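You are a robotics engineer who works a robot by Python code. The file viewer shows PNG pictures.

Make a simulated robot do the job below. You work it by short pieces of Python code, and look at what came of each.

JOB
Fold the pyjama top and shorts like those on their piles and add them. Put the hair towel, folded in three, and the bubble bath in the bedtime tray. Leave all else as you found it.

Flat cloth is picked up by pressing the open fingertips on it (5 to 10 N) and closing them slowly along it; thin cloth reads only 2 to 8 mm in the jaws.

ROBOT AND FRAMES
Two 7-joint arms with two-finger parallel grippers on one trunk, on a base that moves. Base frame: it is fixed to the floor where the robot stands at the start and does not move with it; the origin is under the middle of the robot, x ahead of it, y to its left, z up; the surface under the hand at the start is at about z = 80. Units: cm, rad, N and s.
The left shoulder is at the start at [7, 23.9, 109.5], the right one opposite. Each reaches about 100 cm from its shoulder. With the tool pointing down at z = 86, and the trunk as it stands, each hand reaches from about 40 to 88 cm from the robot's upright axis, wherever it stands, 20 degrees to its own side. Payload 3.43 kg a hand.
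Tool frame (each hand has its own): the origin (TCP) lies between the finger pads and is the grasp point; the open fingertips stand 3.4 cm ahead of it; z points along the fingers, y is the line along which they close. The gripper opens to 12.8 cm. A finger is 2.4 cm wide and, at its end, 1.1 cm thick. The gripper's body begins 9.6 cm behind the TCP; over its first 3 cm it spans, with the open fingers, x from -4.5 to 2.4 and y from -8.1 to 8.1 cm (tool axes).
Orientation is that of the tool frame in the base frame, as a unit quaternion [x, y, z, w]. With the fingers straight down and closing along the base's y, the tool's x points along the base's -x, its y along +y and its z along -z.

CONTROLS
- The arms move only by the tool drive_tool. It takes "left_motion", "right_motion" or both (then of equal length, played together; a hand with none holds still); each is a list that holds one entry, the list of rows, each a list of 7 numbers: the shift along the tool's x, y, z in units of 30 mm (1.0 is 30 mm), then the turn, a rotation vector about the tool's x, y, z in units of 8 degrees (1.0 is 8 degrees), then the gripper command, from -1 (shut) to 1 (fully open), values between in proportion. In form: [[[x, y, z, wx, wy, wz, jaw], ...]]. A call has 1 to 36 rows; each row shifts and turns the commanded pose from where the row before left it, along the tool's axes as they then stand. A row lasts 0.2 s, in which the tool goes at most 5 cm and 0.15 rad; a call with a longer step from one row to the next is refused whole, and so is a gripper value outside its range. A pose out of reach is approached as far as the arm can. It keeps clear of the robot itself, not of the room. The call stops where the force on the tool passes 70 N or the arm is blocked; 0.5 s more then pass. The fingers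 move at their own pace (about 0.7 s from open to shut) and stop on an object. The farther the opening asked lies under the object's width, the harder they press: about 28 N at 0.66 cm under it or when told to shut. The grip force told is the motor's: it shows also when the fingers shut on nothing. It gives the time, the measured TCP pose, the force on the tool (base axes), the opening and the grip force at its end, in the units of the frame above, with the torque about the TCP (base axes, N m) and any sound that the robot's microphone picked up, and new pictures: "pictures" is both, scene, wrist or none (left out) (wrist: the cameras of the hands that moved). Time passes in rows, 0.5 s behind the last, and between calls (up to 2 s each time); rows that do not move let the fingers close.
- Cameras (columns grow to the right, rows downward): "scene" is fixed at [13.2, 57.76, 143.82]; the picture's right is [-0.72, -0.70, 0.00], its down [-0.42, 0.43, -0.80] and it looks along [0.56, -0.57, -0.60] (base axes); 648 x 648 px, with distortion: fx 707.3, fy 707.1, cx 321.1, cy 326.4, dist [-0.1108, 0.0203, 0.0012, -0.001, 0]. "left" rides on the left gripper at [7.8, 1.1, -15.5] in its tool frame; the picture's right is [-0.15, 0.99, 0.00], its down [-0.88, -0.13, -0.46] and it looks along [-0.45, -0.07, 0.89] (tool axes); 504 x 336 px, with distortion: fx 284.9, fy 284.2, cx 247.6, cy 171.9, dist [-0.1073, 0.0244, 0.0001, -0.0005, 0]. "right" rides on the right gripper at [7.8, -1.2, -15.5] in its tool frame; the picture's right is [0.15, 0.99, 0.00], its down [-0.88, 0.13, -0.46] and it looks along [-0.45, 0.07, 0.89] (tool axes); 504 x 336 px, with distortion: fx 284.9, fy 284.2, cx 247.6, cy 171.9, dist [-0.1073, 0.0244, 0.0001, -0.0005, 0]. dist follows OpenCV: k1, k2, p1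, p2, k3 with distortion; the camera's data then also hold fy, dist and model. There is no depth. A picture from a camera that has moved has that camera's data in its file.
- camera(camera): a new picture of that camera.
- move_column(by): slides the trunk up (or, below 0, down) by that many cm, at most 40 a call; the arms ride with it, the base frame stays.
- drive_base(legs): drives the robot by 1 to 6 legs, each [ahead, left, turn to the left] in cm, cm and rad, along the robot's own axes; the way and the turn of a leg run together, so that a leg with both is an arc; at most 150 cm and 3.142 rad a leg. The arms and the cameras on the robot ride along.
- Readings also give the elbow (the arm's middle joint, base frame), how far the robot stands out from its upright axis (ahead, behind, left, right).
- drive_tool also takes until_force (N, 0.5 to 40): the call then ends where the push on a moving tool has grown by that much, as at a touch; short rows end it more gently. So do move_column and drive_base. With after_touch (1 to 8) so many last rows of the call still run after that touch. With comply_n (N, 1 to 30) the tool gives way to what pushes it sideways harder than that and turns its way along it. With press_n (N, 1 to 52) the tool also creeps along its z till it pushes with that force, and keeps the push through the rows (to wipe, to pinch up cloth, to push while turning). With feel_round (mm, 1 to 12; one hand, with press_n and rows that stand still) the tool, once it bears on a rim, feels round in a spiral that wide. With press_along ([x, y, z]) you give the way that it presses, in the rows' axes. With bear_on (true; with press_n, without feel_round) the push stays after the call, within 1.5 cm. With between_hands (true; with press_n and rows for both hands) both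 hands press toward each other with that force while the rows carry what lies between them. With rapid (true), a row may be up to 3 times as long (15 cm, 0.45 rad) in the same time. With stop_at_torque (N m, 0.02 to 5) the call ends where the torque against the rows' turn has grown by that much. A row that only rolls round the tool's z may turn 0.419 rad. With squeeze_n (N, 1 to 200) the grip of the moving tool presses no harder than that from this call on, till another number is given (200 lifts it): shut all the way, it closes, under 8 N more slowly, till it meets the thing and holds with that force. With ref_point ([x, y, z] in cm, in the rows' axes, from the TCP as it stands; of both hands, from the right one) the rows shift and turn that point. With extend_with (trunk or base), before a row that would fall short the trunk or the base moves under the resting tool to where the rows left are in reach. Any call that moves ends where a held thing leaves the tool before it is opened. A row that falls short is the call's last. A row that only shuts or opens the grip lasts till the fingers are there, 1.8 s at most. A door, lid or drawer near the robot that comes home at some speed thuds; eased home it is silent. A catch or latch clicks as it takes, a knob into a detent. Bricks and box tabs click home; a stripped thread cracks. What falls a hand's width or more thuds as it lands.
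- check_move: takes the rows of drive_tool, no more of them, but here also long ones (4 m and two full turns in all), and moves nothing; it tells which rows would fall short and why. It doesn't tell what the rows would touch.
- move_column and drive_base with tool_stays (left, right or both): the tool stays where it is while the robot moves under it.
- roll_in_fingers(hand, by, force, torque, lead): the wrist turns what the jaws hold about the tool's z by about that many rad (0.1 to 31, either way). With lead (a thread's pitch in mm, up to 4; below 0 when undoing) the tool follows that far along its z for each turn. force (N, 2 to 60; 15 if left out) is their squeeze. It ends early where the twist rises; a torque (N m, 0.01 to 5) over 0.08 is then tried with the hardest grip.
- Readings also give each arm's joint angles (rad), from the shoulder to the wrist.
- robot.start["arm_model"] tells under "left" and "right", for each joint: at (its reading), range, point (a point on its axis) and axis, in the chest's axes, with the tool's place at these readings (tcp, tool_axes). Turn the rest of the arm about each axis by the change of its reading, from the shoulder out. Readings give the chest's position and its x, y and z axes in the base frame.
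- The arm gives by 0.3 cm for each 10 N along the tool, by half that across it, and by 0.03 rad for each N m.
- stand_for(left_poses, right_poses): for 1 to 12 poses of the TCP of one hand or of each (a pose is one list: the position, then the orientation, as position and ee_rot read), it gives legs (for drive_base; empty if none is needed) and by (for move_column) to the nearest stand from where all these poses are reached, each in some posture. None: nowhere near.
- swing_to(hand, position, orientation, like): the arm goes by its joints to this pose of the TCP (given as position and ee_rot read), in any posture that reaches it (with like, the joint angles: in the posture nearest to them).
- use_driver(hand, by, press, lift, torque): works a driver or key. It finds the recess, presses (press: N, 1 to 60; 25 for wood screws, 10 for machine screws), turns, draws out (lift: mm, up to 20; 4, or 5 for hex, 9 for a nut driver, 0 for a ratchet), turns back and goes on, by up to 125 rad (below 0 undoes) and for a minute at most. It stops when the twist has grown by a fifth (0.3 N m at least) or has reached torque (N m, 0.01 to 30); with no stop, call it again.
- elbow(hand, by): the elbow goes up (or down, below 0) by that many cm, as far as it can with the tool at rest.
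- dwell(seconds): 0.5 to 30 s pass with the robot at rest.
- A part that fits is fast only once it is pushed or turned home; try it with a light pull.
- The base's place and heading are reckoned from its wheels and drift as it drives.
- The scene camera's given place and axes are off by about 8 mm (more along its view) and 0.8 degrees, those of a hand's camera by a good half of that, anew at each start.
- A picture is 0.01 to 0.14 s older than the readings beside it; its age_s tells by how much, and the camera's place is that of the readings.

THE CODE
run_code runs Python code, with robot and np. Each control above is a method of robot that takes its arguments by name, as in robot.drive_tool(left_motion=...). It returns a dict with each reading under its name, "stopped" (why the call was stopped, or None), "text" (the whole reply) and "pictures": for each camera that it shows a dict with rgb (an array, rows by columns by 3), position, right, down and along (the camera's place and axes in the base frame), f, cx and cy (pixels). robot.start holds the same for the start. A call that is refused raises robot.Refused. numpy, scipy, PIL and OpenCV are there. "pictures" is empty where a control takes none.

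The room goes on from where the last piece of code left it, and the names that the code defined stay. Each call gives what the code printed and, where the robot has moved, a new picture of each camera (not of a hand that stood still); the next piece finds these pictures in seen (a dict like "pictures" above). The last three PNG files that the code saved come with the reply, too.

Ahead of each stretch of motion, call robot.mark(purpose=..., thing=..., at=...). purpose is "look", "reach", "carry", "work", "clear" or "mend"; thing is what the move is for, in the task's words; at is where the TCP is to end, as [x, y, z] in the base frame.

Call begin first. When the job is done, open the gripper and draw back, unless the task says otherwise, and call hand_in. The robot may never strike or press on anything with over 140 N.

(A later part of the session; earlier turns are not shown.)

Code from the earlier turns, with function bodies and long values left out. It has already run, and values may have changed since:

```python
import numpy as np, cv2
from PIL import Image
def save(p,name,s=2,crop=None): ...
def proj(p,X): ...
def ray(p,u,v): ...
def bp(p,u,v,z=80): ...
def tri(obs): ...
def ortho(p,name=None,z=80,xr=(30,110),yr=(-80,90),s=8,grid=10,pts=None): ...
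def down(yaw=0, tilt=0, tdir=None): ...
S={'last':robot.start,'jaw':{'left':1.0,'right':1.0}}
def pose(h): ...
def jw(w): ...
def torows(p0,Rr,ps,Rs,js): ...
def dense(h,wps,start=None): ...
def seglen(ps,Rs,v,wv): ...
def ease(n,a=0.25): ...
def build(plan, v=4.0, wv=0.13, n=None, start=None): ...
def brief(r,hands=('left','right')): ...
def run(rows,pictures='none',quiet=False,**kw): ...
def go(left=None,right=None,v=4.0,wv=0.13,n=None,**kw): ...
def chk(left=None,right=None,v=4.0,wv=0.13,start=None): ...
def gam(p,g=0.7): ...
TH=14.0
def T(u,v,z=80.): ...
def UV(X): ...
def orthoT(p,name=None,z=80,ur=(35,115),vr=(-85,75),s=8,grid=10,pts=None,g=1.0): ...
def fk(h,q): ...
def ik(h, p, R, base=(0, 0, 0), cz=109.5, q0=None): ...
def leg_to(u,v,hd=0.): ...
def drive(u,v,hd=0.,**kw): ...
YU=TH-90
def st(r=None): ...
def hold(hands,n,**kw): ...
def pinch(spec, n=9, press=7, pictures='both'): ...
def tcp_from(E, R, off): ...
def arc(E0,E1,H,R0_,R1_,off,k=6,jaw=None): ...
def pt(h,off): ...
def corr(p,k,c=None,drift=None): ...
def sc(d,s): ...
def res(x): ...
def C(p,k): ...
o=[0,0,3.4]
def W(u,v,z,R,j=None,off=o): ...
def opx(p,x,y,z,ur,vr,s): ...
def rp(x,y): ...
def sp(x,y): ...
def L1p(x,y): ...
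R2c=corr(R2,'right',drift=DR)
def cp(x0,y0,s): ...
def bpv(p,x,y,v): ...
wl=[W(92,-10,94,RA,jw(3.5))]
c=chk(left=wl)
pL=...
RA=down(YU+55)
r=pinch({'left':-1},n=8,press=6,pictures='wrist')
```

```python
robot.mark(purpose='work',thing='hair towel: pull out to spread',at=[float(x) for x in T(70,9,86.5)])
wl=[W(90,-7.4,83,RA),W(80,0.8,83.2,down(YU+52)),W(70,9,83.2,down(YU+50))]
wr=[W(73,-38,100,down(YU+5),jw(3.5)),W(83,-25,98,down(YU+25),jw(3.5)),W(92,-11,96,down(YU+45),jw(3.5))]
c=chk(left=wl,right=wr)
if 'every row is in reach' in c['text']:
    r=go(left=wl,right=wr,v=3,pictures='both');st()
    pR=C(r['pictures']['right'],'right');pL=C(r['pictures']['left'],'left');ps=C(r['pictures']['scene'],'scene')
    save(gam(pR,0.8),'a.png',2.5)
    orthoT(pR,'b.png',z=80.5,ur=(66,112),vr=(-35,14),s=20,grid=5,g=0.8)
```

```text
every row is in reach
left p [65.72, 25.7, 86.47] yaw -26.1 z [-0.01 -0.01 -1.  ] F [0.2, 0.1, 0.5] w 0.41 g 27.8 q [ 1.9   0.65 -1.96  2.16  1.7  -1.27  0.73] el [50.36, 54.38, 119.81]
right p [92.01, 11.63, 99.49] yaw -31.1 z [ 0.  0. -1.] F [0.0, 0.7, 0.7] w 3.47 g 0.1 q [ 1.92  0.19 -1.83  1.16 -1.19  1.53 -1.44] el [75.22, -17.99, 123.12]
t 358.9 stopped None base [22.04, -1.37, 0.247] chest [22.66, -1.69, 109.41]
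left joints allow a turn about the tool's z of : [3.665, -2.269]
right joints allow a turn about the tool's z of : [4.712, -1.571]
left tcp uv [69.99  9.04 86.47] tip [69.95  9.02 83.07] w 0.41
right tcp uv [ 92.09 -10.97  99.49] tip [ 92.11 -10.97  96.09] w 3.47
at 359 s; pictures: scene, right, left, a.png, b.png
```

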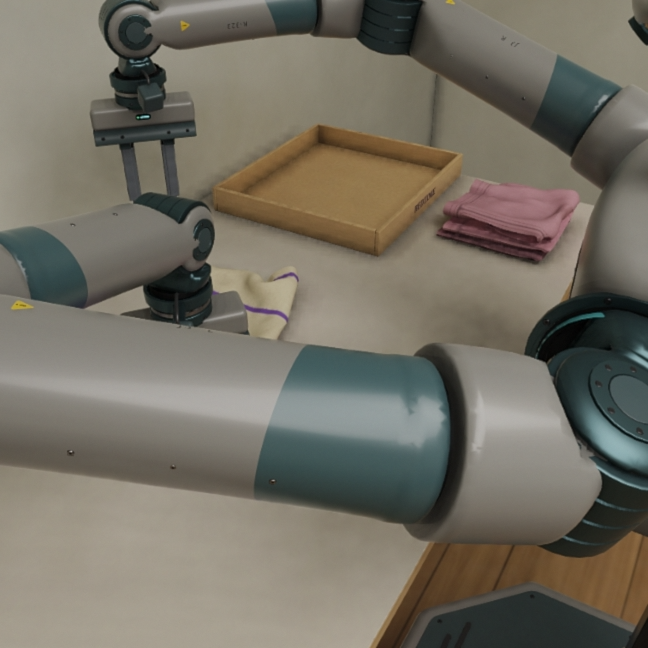

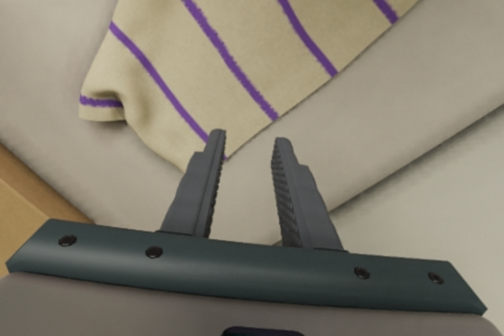

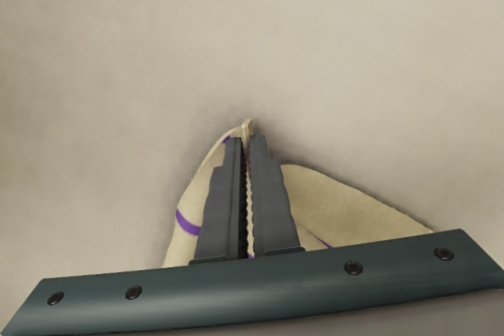

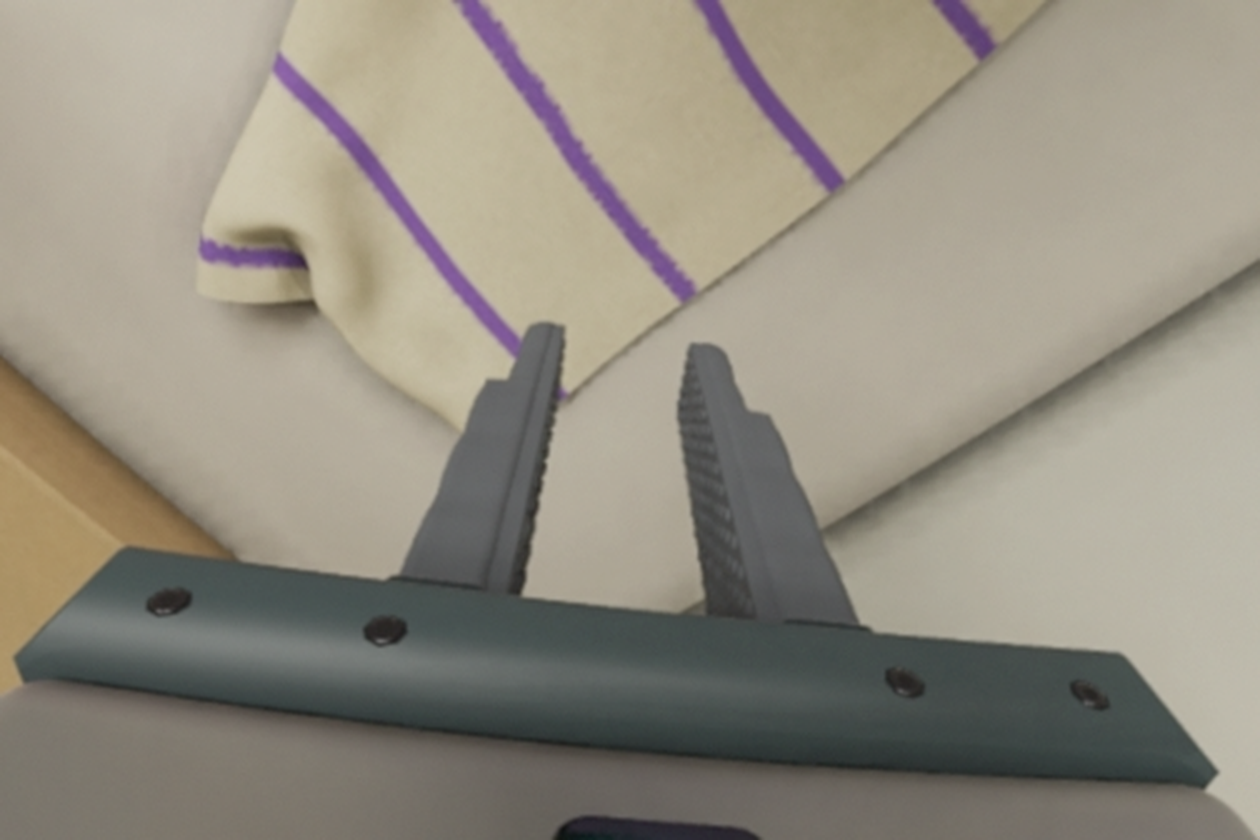

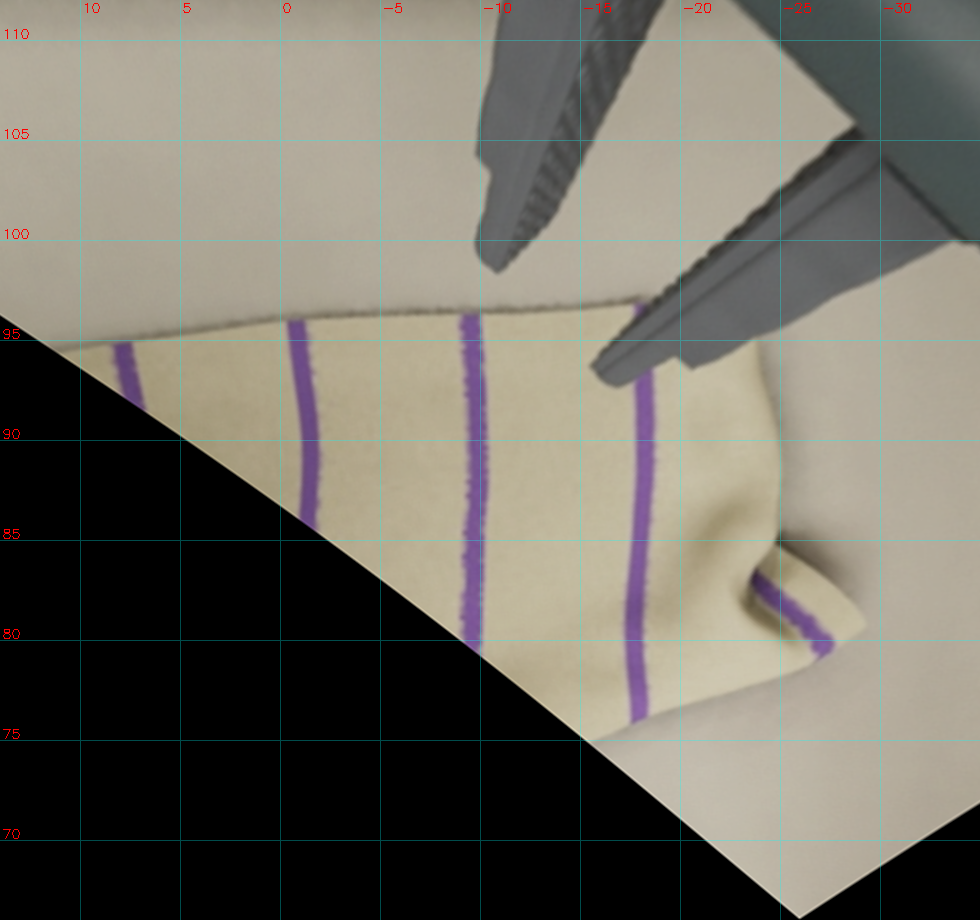

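```python
robot.mark(purpose='reach',thing='hair towel, second corner',at=[float(x) for x in T(92,10,84)])
wr=[W(92.5,8,91,down(TH+6),jw(3.5))]
c=chk(right=wr)
if 'every row is in reach' in c['text']:
    r=go(right=wr,v=3.5,pictures='both');st()
    pR=C(r['pictures']['right'],'right');ps=C(r['pictures']['scene'],'scene')
    save(gam(pR,0.8),'a.png',2.5)
    orthoT(pR,'b.png',z=80.5,ur=(76,106),vr=(-18,26),s=24,grid=5,g=0.8)
```

```text
every row is in reach
right p [87.7, 30.23, 94.38] yaw 19.9 z [-0.01 -0.   -1.  ] F [-0.1, 0.1, -0.3] w 3.47 g 0.0 q [ 1.76 -0.3  -1.77  0.55 -1.26  1.6  -2.4 ] el [68.93, 1.62, 116.64]
t 361.2 stopped None base [22.04, -1.37, 0.247] chest [22.54, -1.6, 109.45]
right joints allow a turn about the tool's z of : [5.411, -0.524]
left tcp uv [70.    9.03 86.47] tip [69.96  9.01 83.07] w 0.41
right tcp uv [92.41  8.12 94.38] tip [92.39  8.11 90.98] w 3.47
at 361 s; pictures: scene, right, a.png, b.png
```

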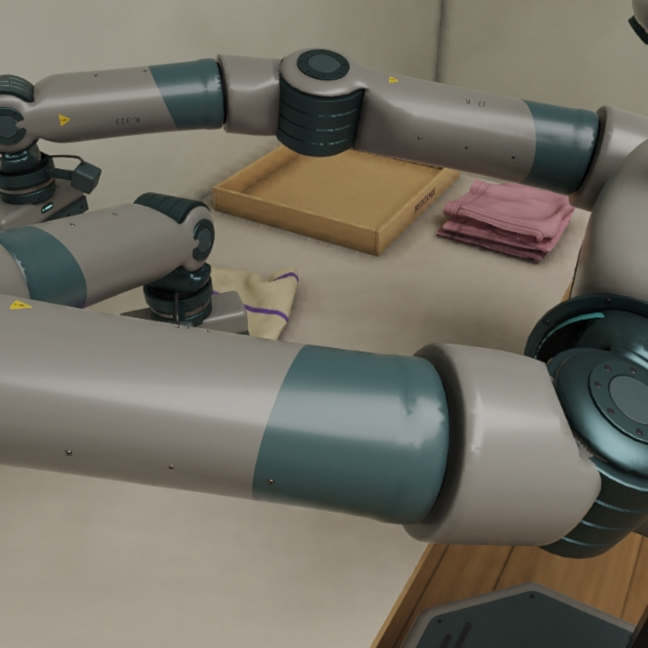

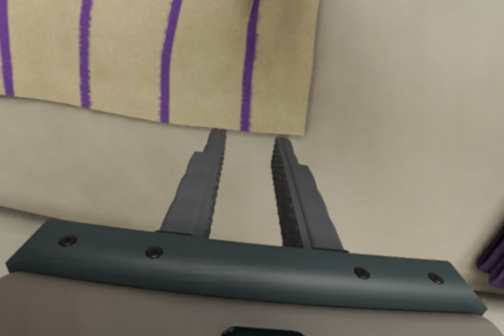

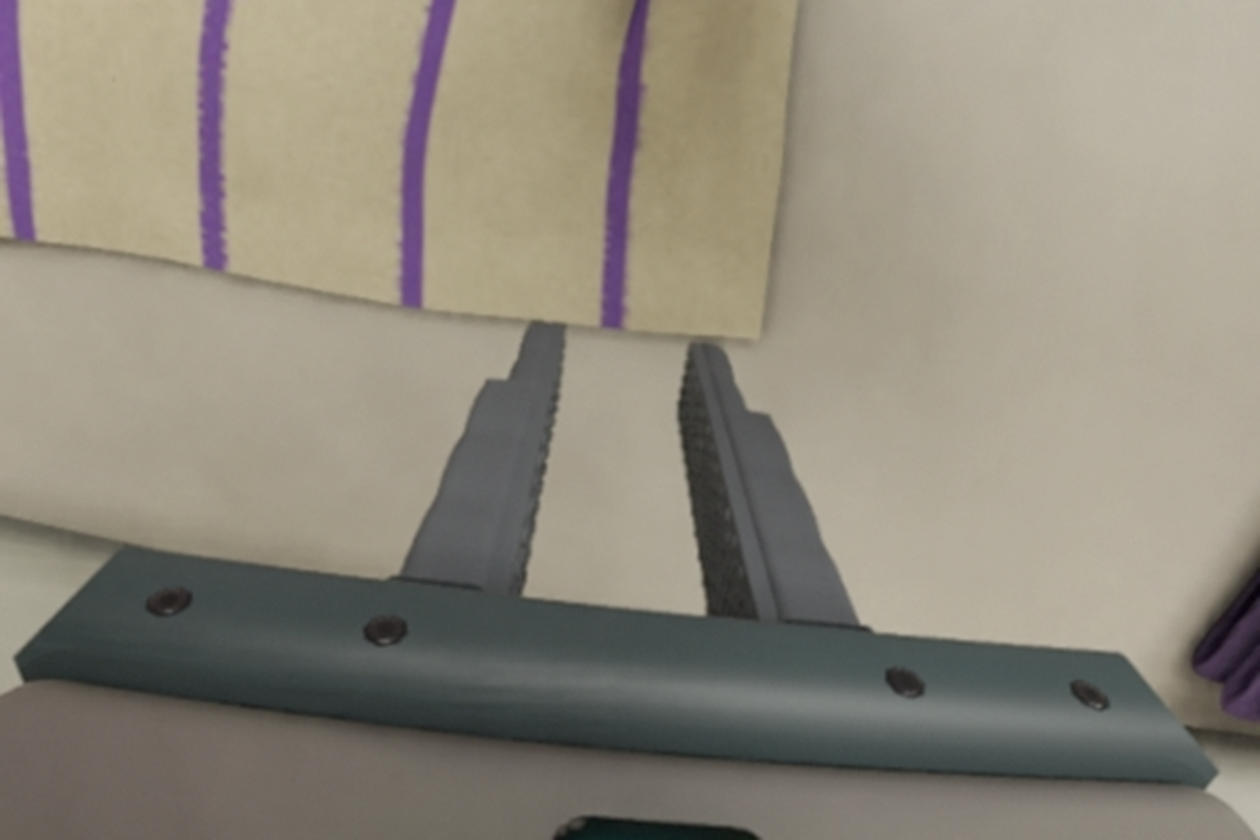

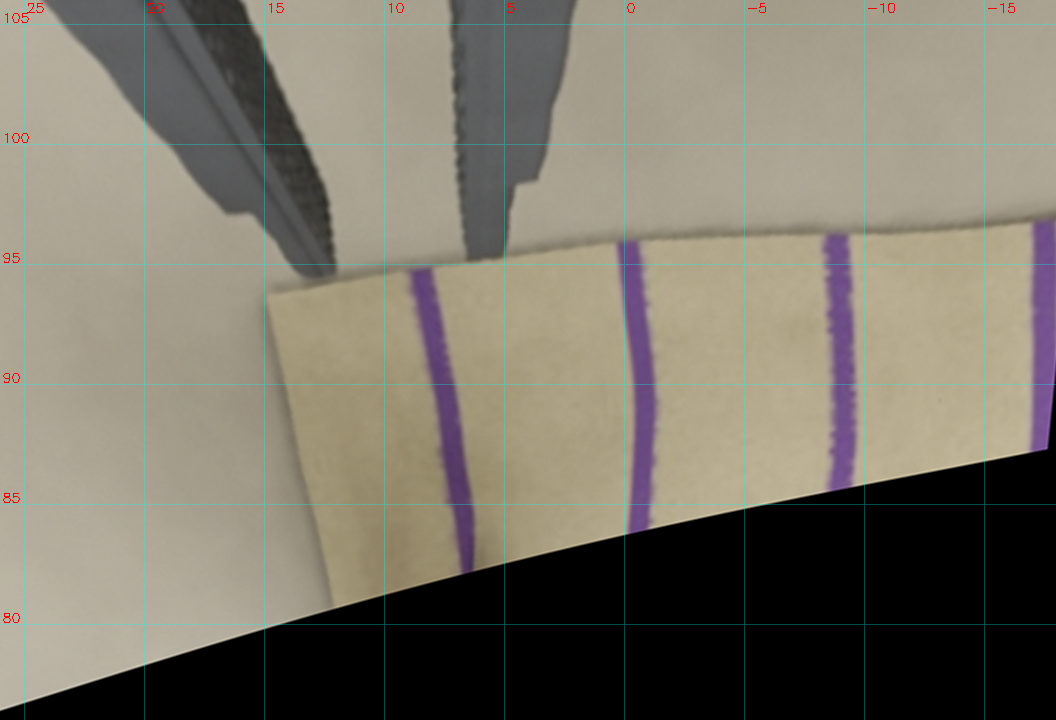

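```python
for tl in (0,5,10):
    RB=down(TH+10,tl)
    wr=[W(92.6,10.8,85,RB),W(92.6,11.0,80.85+0.02*tl,RB)]
    c=chk(right=wr)
    if 'every row is in reach' in c['text']: break
print(tl)
if 'every row is in reach' in c['text']:
    r=go(right=wr,v=3,pictures='wrist');st()
    save(gam(r['pictures']['right'],0.8),'a.png',2)
```

```text
every row is in reach
0
right p [87.19, 33.08, 84.14] yaw 24.1 z [ 0.01  0.   -1.  ] F [1.4, 0.8, 0.7] w 3.47 g 0.1 q [ 1.55 -0.4  -1.59  0.39 -1.58  1.54 -2.52] el [67.09, 5.34, 108.78]
t 363.1 stopped None base [22.04, -1.37, 0.247] chest [22.54, -1.61, 109.46]
right joints allow a turn about the tool's z of : [0.0, 0.0]
left tcp uv [69.99  9.04 86.47] tip [69.96  9.02 83.07] w 0.41
right tcp uv [92.6  11.   84.14] tip [92.62 11.   80.74] w 3.47
at 363 s; pictures: scene, right, a.png
```

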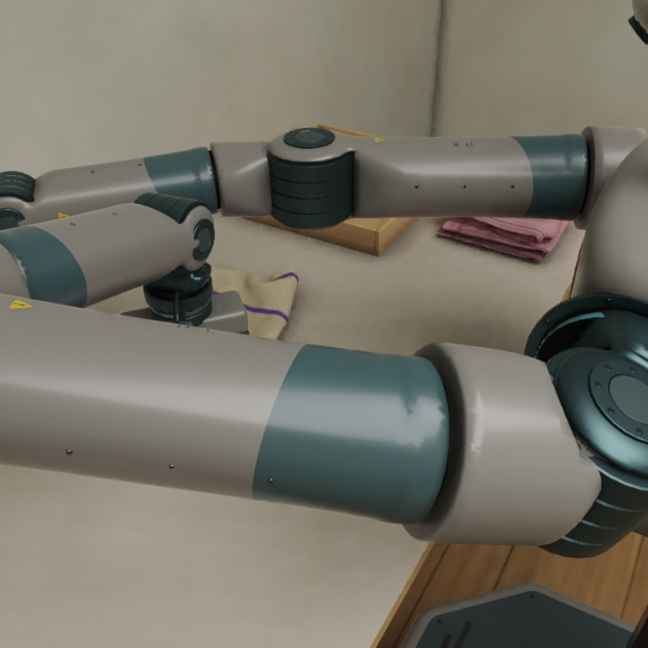

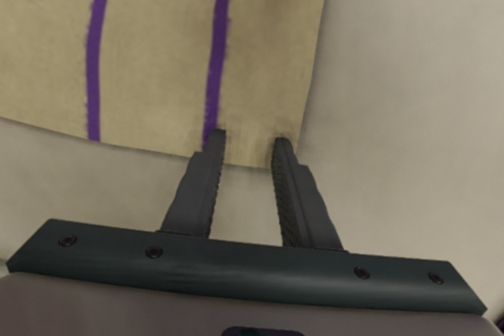

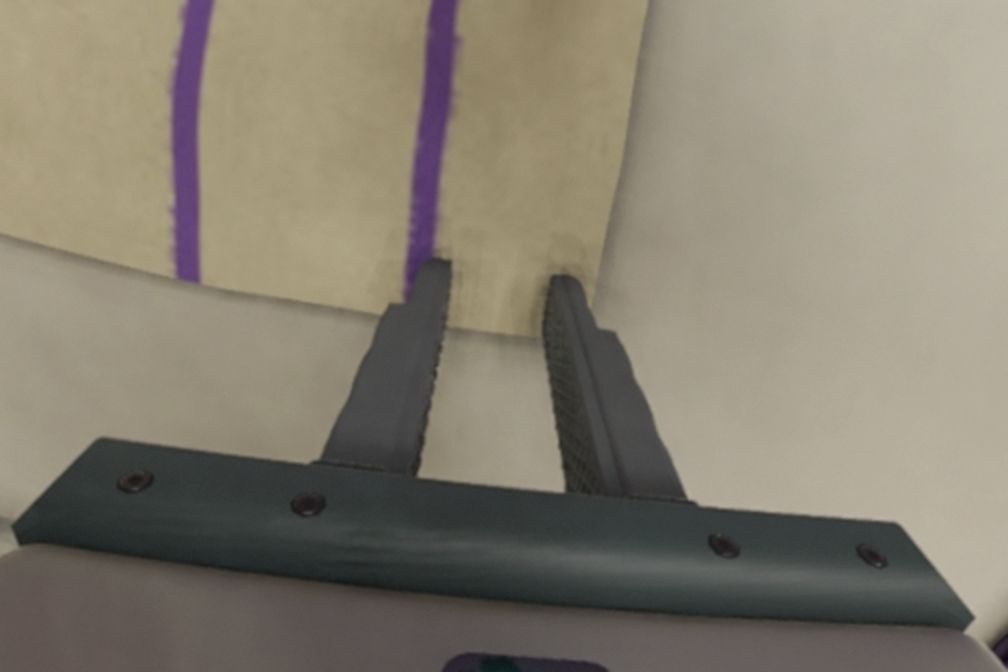

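```python
robot.mark(purpose='work',thing='hair towel: pinch second corner',at=[float(x) for x in T(92.9,9.5,83.7)])
r=hold(['right'],5,press_n=6);st()
r=pinch({'right':-1},n=8,press=6,pictures='wrist')
save(gam(r['pictures']['right'],0.8),'b.png',2)
print(np.linalg.norm(pt('left',o)-pt('right',o)))
```

```text
right p [87.26, 32.85, 83.68] yaw 24.0 z [ 0.01  0.   -1.  ] F [0.8, 1.4, 7.0] w 3.47 g 0.0 q [ 1.55 -0.39 -1.59  0.41 -1.58  1.54 -2.51] el [67.12, 5.09, 108.45]
t 364.3 stopped None base [22.04, -1.37, 0.247] chest [22.5, -1.63, 109.47]
left_mean force : [0.14, -0.17, 0.07]
right_mean force : [0.81, 0.41, 2.99]
right joints allow a turn about the tool's z of : [5.411, -0.349]
left tcp uv [69.98  9.03 86.47] tip [69.94  9.01 83.07] w 0.41
right tcp uv [92.62 10.76 83.68] tip [92.65 10.76 80.28] w 3.47
right p [87.8, 31.37, 83.78] yaw 24.2 z [ 0.01  0.   -1.  ] F [-0.1, 1.6, 5.9] w 0.37 g 28.3 q [ 1.55 -0.32 -1.59  0.52 -1.58  1.54 -2.47] el [69.22, 3.08, 108.57]
t 366.6 stopped None base [22.04, -1.37, 0.247] chest [22.49, -1.64, 109.46]
left_mean force : [0.42, -0.17, -0.4]
right_mean force : [-0.69, 1.52, 6.28]
right joints allow a turn about the tool's z of : [5.411, -0.524]
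left tcp uv [69.97  9.03 86.49] tip [69.93  9.01 83.09] w 0.41
right tcp uv [92.78  9.2  83.78] tip [92.8   9.2  80.38] w 0.37
23.029082470257368
at 367 s; pictures: scene, right, b.png
```

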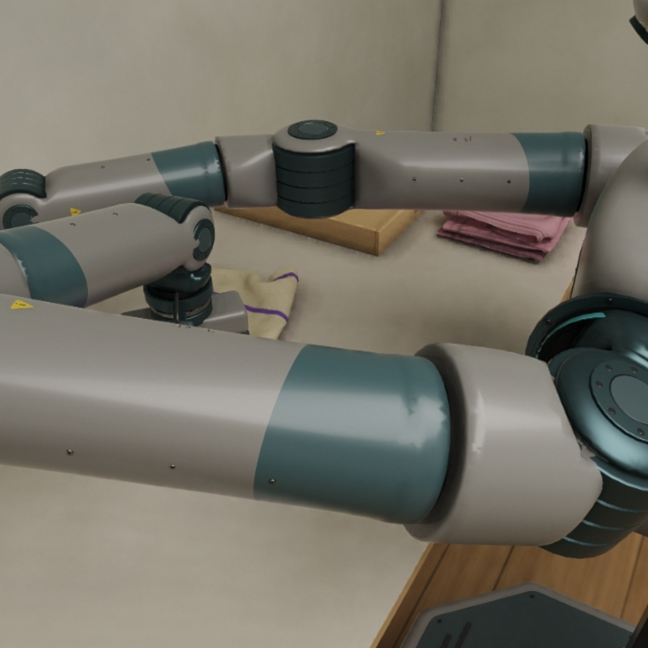

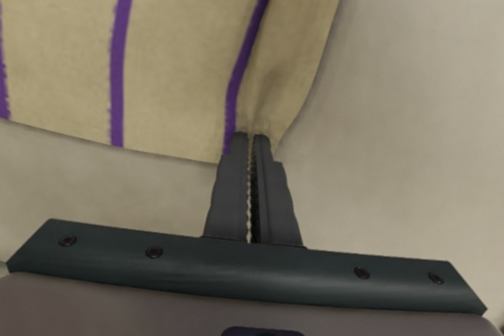

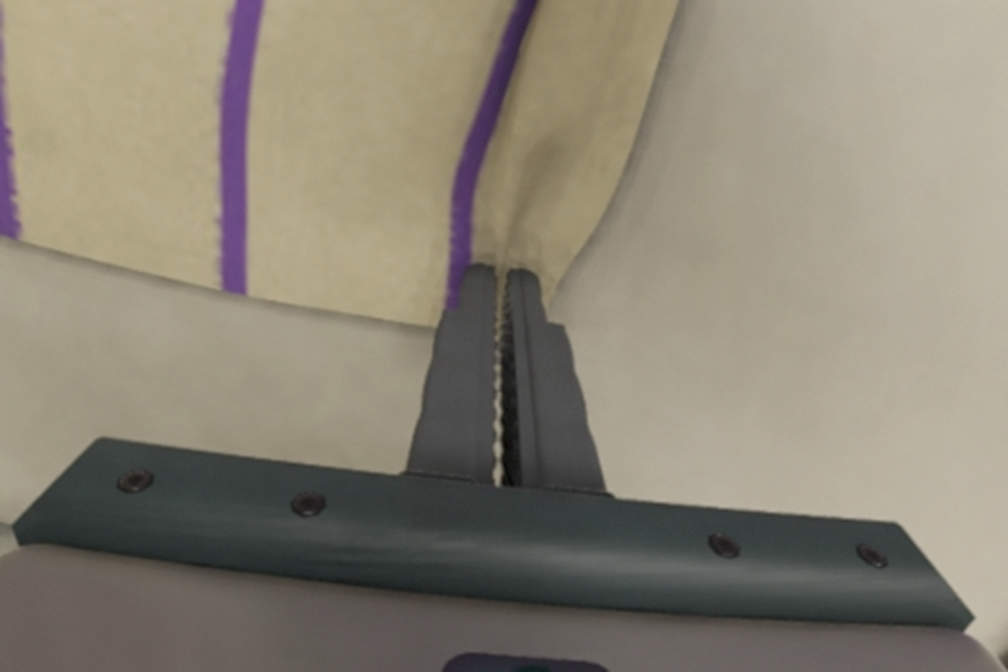

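```python
wl=[];wr=[]
for (mu,mv,mz,phi,tl,yl,yr) in ((81.4,7.5,86,-8,0,-40,0),(82,3,96,-35,8,-50,-33),(86,-2,109,-68,28,-72,-68),(92,-5,119,-88,44,-88,-88),(96,-5,123,-90,50,-90,-90)):
    e=np.array([np.cos(np.radians(phi)),np.sin(np.radians(phi))])*22.9/2
    wl.append(W(mu-e[0],mv-e[1],mz,down(TH+yl,tl,TH)));wr.append(W(mu+e[0],mv+e[1],mz,down(TH+yr,tl,TH)))
c=chk(left=wl,right=wr,v=3)
robot.mark(purpose='work',thing='hair towel: lift to hang it out',at=[float(x) for x in wr[-1][0]])
if 'every row is in reach' in c['text']:
    r=go(left=wl,right=wr,v=3,pictures='both');st()
    pR=C(r['pictures']['right'],'right');pL=C(r['pictures']['left'],'left');ps=C(r['pictures']['scene'],'scene')
    save(gam(ps,0.8),'a.png',3,(0,0,330,400))
```

```text
every row is in reach
left p [89.17, 28.6, 125.12] yaw -76.0 z [ 0.74  0.19 -0.64] F [0.4, -0.1, -0.2] w 0.4 g 28.1 q [ 2.27  0.5  -1.74  1.65  1.39 -1.33 -0.4 ] el [47.84, 47.92, 134.2]
right p [94.55, 6.55, 125.07] yaw -75.8 z [ 0.74  0.18 -0.65] F [-0.5, 0.2, -1.2] w 0.29 g 28.2 q [ 2.06  0.44 -1.42  1.62 -1.92  1.58 -0.41] el [72.66, -29.24, 129.17]
t 371.4 stopped None base [22.04, -1.37, 0.247] chest [22.51, -1.63, 109.41]
left joints allow a turn about the tool's z of : [2.618, -3.491]
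right joints allow a turn about the tool's z of : [3.665, -2.618]
left tcp uv [ 93.44   6.18 125.12] tip [ 96.05   6.19 122.94] w 0.4
right tcp uv [ 93.33 -16.52 125.07] tip [ 95.92 -16.54 122.87] w 0.29
at 371 s; pictures: scene, right, left, a.png
```

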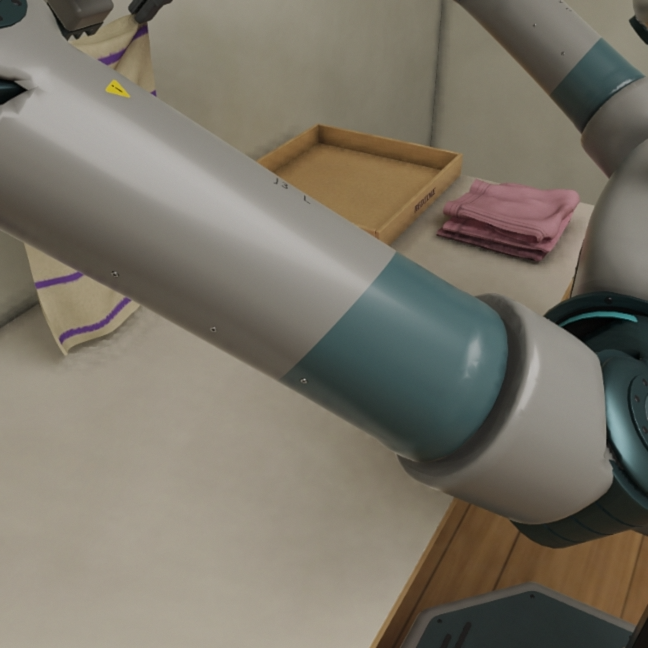

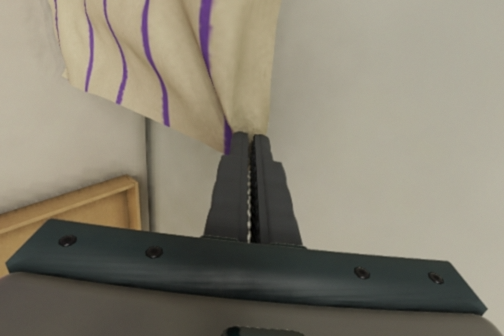

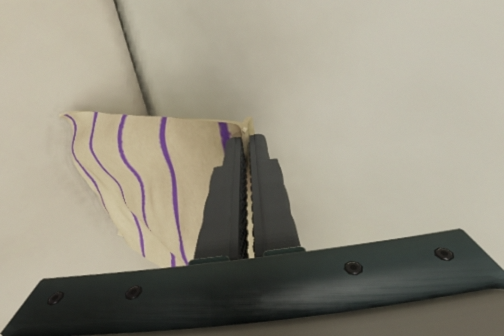

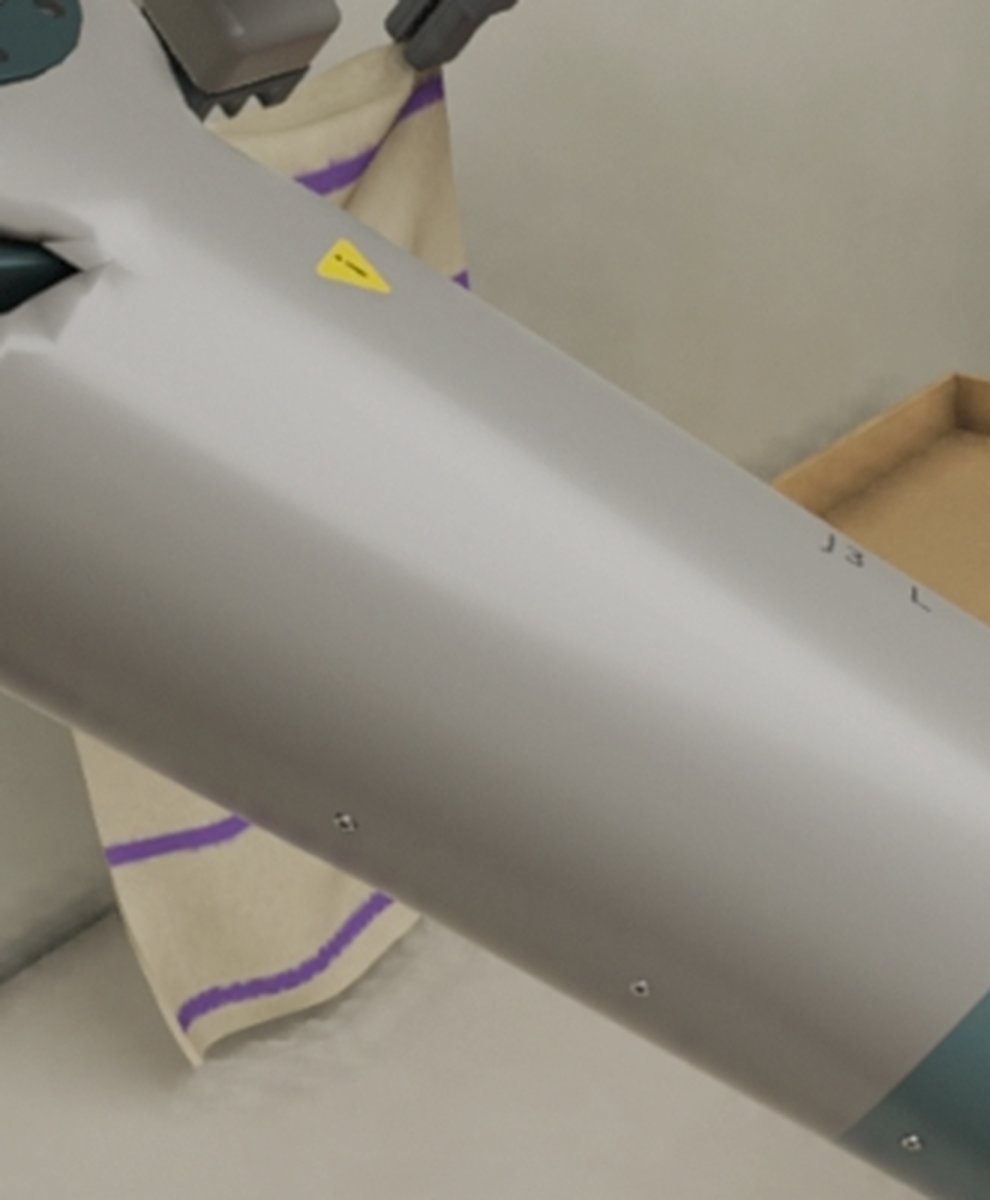

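```python
save(gam(pL,0.9),'a.png',5,(40,90,270,280));save(gam(pR,0.8),'b.png',5,(40,0,300,170))
c3=cp(0,0,3)
X,e=tri([(ps,*c3(199,1066)),(pL,62,115)]);print(UV(X),e)
X,e=tri([(ps,*c3(180,1025)),(pL,66,116)]);print(UV(X),e)
X,e=tri([(ps,*c3(107,857)),(pL,96,113)]);print(UV(X),e)
```

```text
[95.35  6.   83.33] [0.6571668066325973, 0.6571668066325771]
[95.29  6.17 85.88] [0.46790994976087924, 0.46790994976086303]
[96.75  6.53 94.58] [0.5579958443829593, 0.5579958443829695]
at 371 s; pictures: a.png, b.png
```

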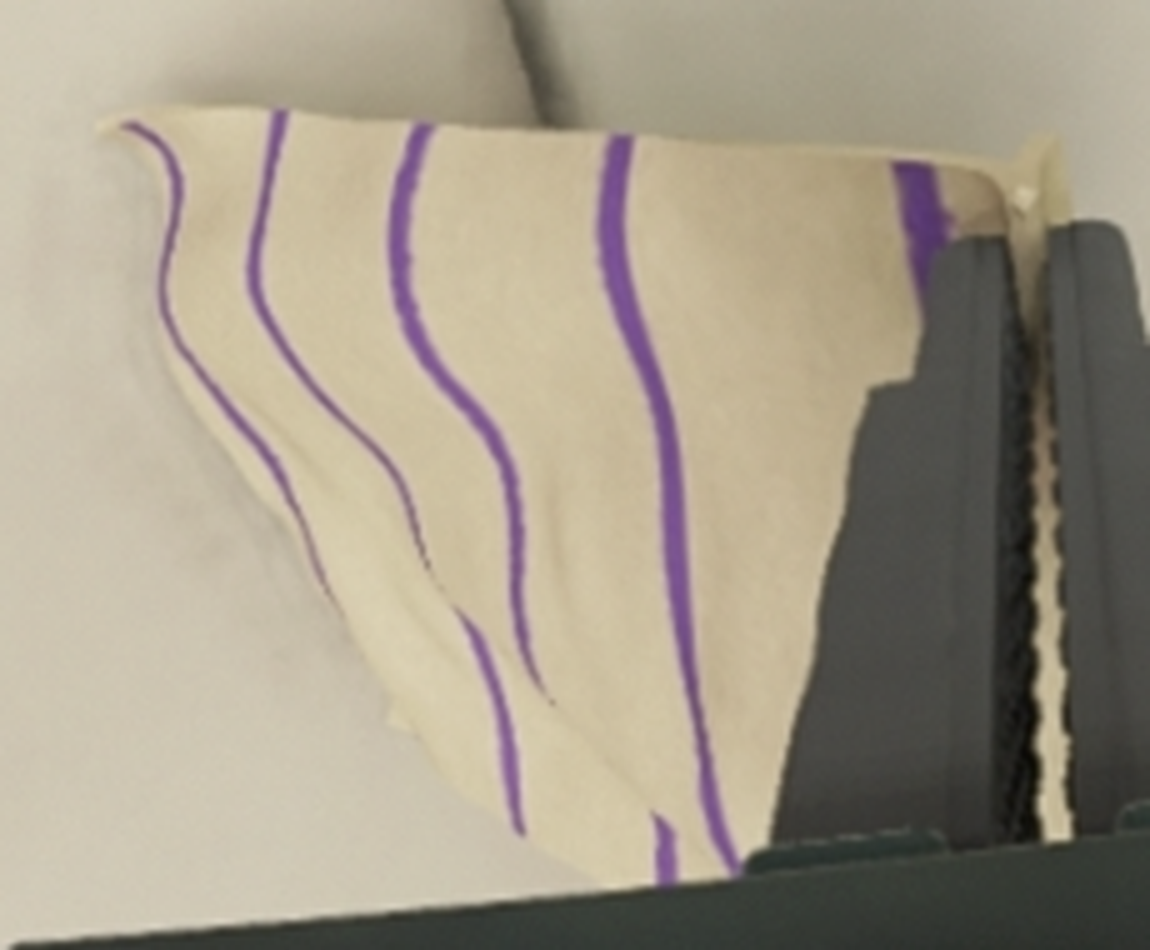

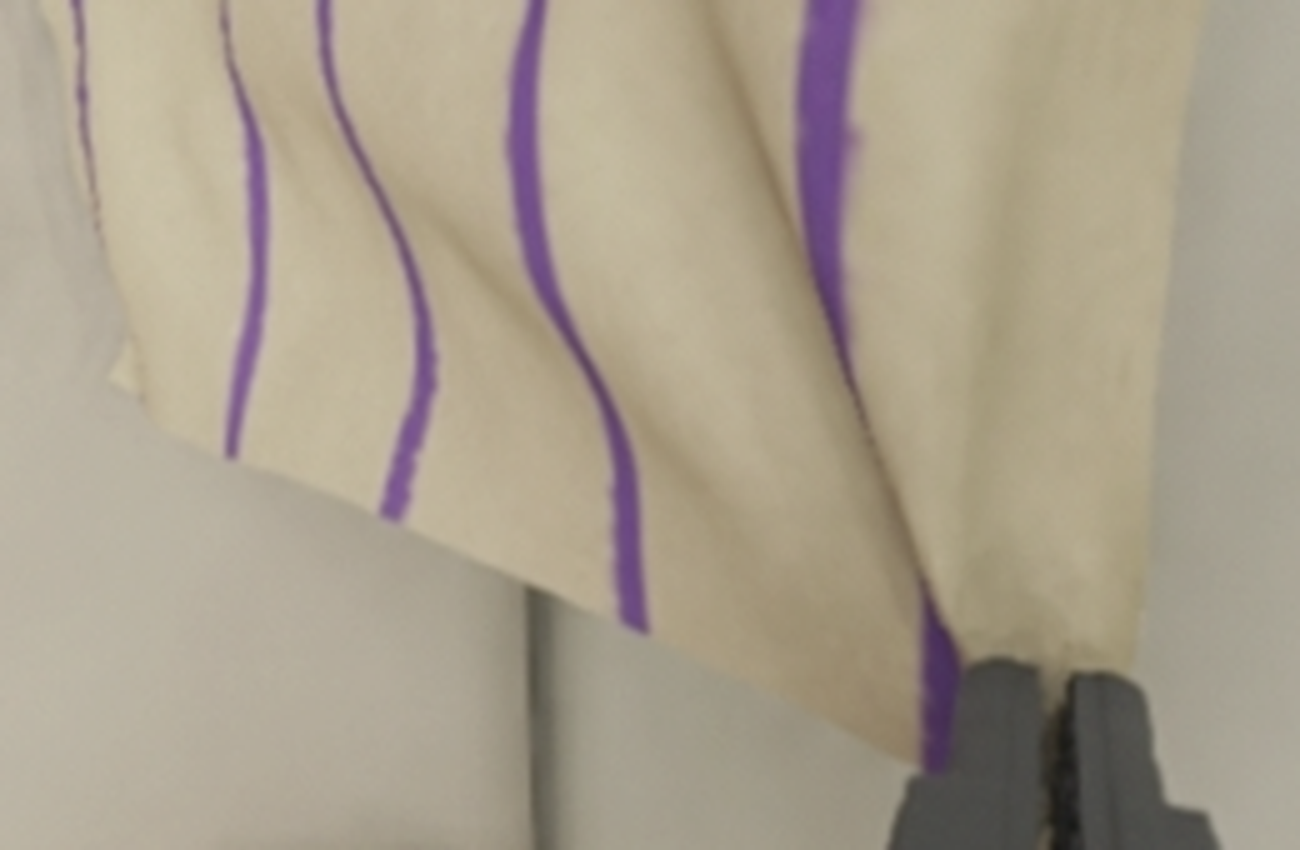

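```python
wl=[];wr=[]
for (u,z,tl) in ((99.5,121.5,50),(94,118.8,48),(86,113.5,42),(76,104,32),(65,93,20)):
    R=down(YU,tl,TH);wl.append(W(u,6.6,z,R));wr.append(W(u,-16.6,z,R))
c=chk(left=wl,right=wr,v=2.5)
robot.mark(purpose='work',thing='hair towel: lay it flat',at=[float(x) for x in wr[-1][0]])
if 'every row is in reach' in c['text']:
    r=go(left=wl,right=wr,v=2.5,pictures='both');st()
    pR=C(r['pictures']['right'],'right');pL=C(r['pictures']['left'],'left');ps=C(r['pictures']['scene'],'scene')
    a=orthoT(pL,None,z=80.4,ur=(58,106),vr=(-24,16),s=15,grid=5,g=0.9)
    b=orthoT(pR,None,z=80.4,ur=(58,106),vr=(-28,8),s=15,grid=5,g=0.8)
    Image.fromarray(np.hstack([a,b])).save('a.png')
    save(gam(pL,0.9),'b.png',2);save(gam(pR,0.8),'c.png',2)
```

```text
every row is in reach
left p [60.43, 22.05, 96.66] yaw -76.1 z [ 0.34  0.08 -0.94] F [0.6, 0.0, -1.4] w 0.4 g 27.9 q [ 2.1   0.61 -1.81  2.52  1.55 -1.38  0.31] el [48.54, 52.36, 127.8]
right p [66.21, -0.36, 96.11] yaw -76.0 z [ 0.33  0.08 -0.94] F [0.9, 0.5, -0.3] w 0.3 g 27.9 q [ 1.8   0.5  -1.48  2.47 -1.61  1.68  0.4 ] el [75.91, -31.25, 118.7]
t 378.1 stopped None base [22.04, -1.37, 0.247] chest [22.44, -1.74, 109.49]
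left hand out of reach, approached as far as the arm can : row 21 (row 21: joint 4 at its end (1 is at the shoulder); short by 0.5 cm and 0.0 rad)
left joints allow a turn about the tool's z of : [3.316, -2.618]
right joints allow a turn about the tool's z of : [2.618, -3.316]
left tcp uv [63.97  6.78 96.66] tip [65.14  6.77 93.47] w 0.4
right tcp uv [ 64.16 -16.37  96.11] tip [ 65.32 -16.37  92.92] w 0.3
at 378 s; pictures: scene, right, left, a.png, b.png, c.png
```

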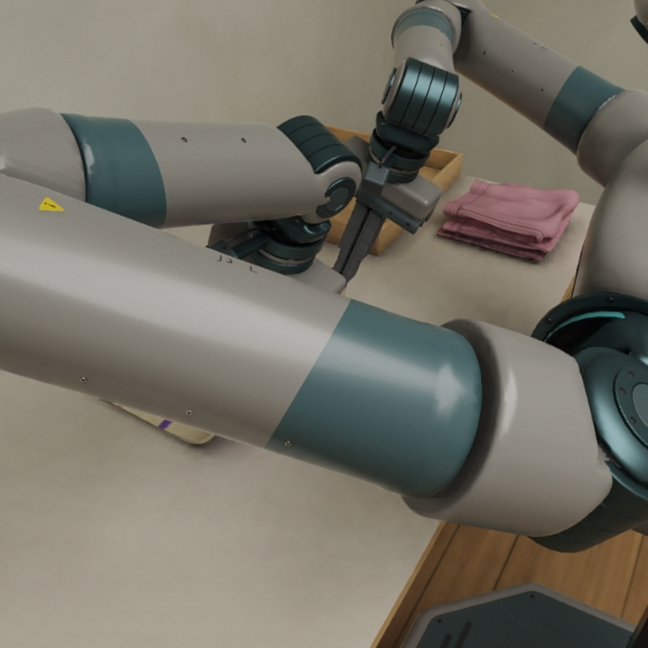

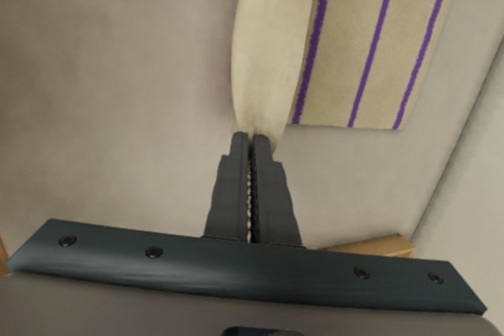

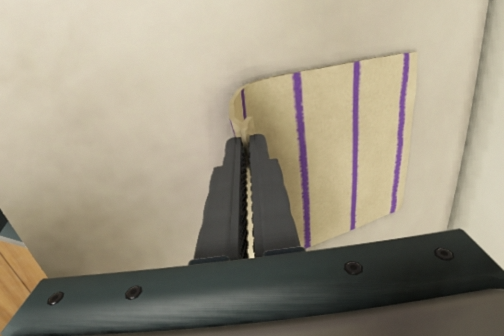

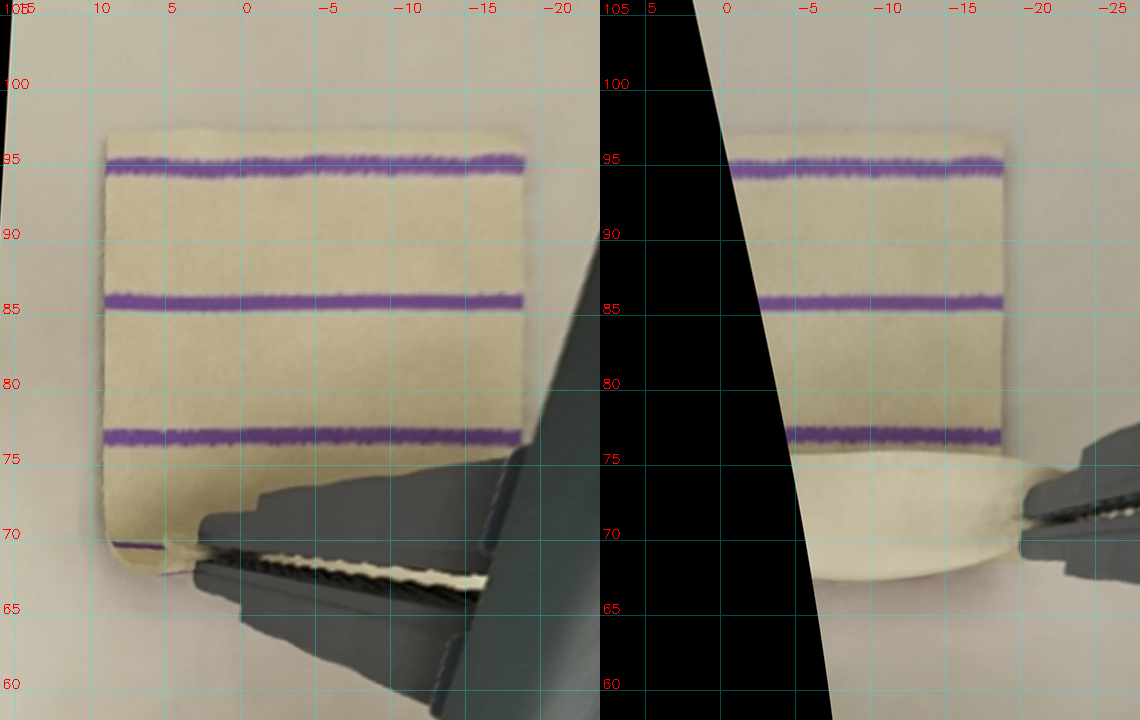

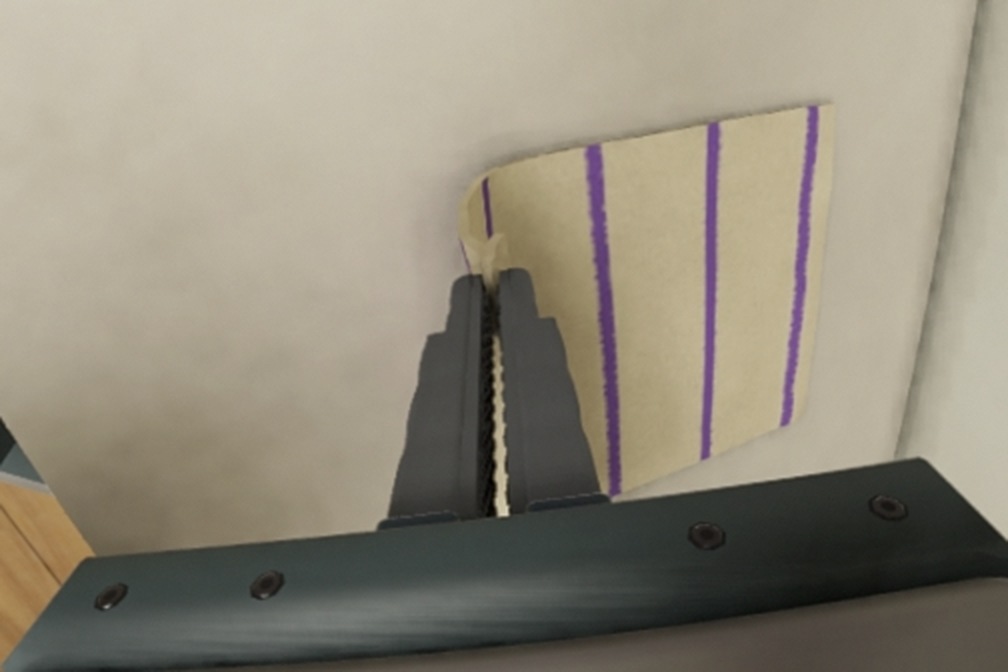

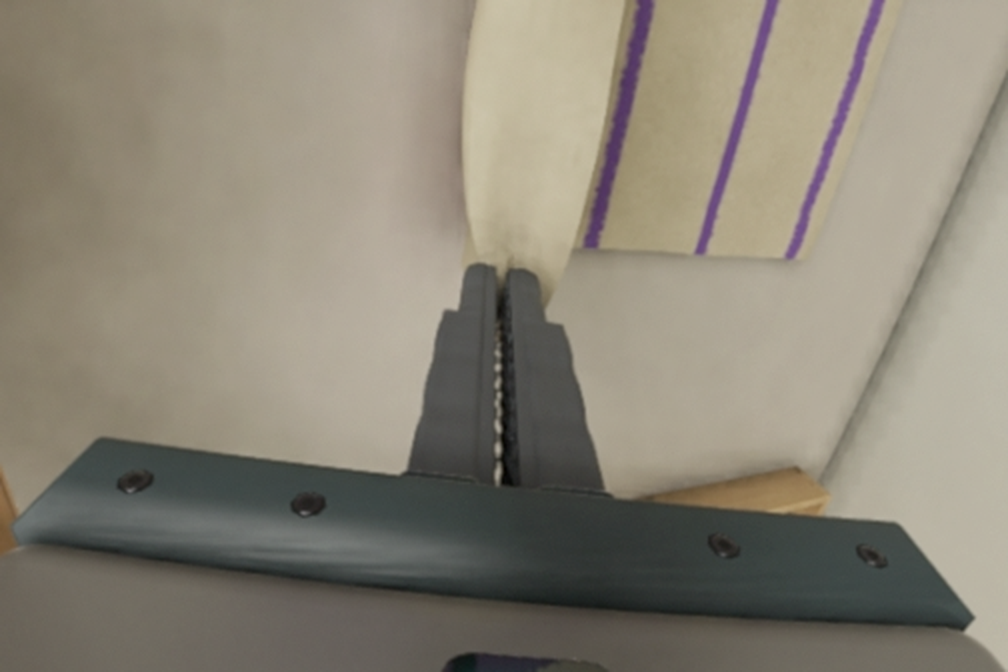

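```python
wl=[];wr=[]
for (u,z,tl,s) in ((68.5,90.5,14,0.2),(73.3,86.3,6,0.4),(76.5,81.7,0,0.4)):
    R=down(YU,tl,TH);wl.append(W(u,6.7+s,z,R));wr.append(W(u,-16.5-s,z,R))
c=chk(left=wl,right=wr,v=2.0)
robot.mark(purpose='work',thing='hair towel: fold first third',at=[float(x) for x in wr[-1][0]])
if 'every row is in reach' in c['text']:
    r=go(left=wl,right=wr,v=1.8,pictures='both');st()
    pR=C(r['pictures']['right'],'right');pL=C(r['pictures']['left'],'left');ps=C(r['pictures']['scene'],'scene')
    a=orthoT(pL,None,z=80.8,ur=(60,102),vr=(-14,16),s=18,grid=5,g=0.9)
    b=orthoT(pR,None,z=80.8,ur=(60,102),vr=(-28,0),s=18,grid=5,g=0.8)
    Image.fromarray(np.hstack([a,b])).save('a.png')
    save(gam(pL,0.9),'b.png',2);save(gam(pR,0.8),'c.png',2)
```

```text
every row is in reach
left p [72.53, 25.49, 85.33] yaw -76.0 z [-0.  0. -1.] F [-1.1, 0.3, 8.8] w 0.4 g 28.1 q [ 1.82  0.57 -1.92  1.93  1.7  -1.3  -0.27] el [53.57, 51.8, 117.87]
right p [78.06, 2.15, 85.03] yaw -75.9 z [-0.  0. -1.] F [-0.6, 1.1, 0.3] w 0.3 g 27.9 q [ 1.56  0.53 -1.58  1.92 -1.58  1.56 -0.18] el [76.85, -31.53, 108.95]
t 381.8 stopped None base [22.04, -1.37, 0.247] chest [22.44, -1.76, 109.51]
left joints allow a turn about the tool's z of : [2.618, -3.316]
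right joints allow a turn about the tool's z of : [3.142, -2.793]
left tcp uv [76.54  7.19 85.33] tip [76.54  7.19 81.93] w 0.4
right tcp uv [ 76.26 -16.8   85.03] tip [ 76.26 -16.79  81.63] w 0.3
at 382 s; pictures: scene, right, left, a.png, b.png, c.png
```

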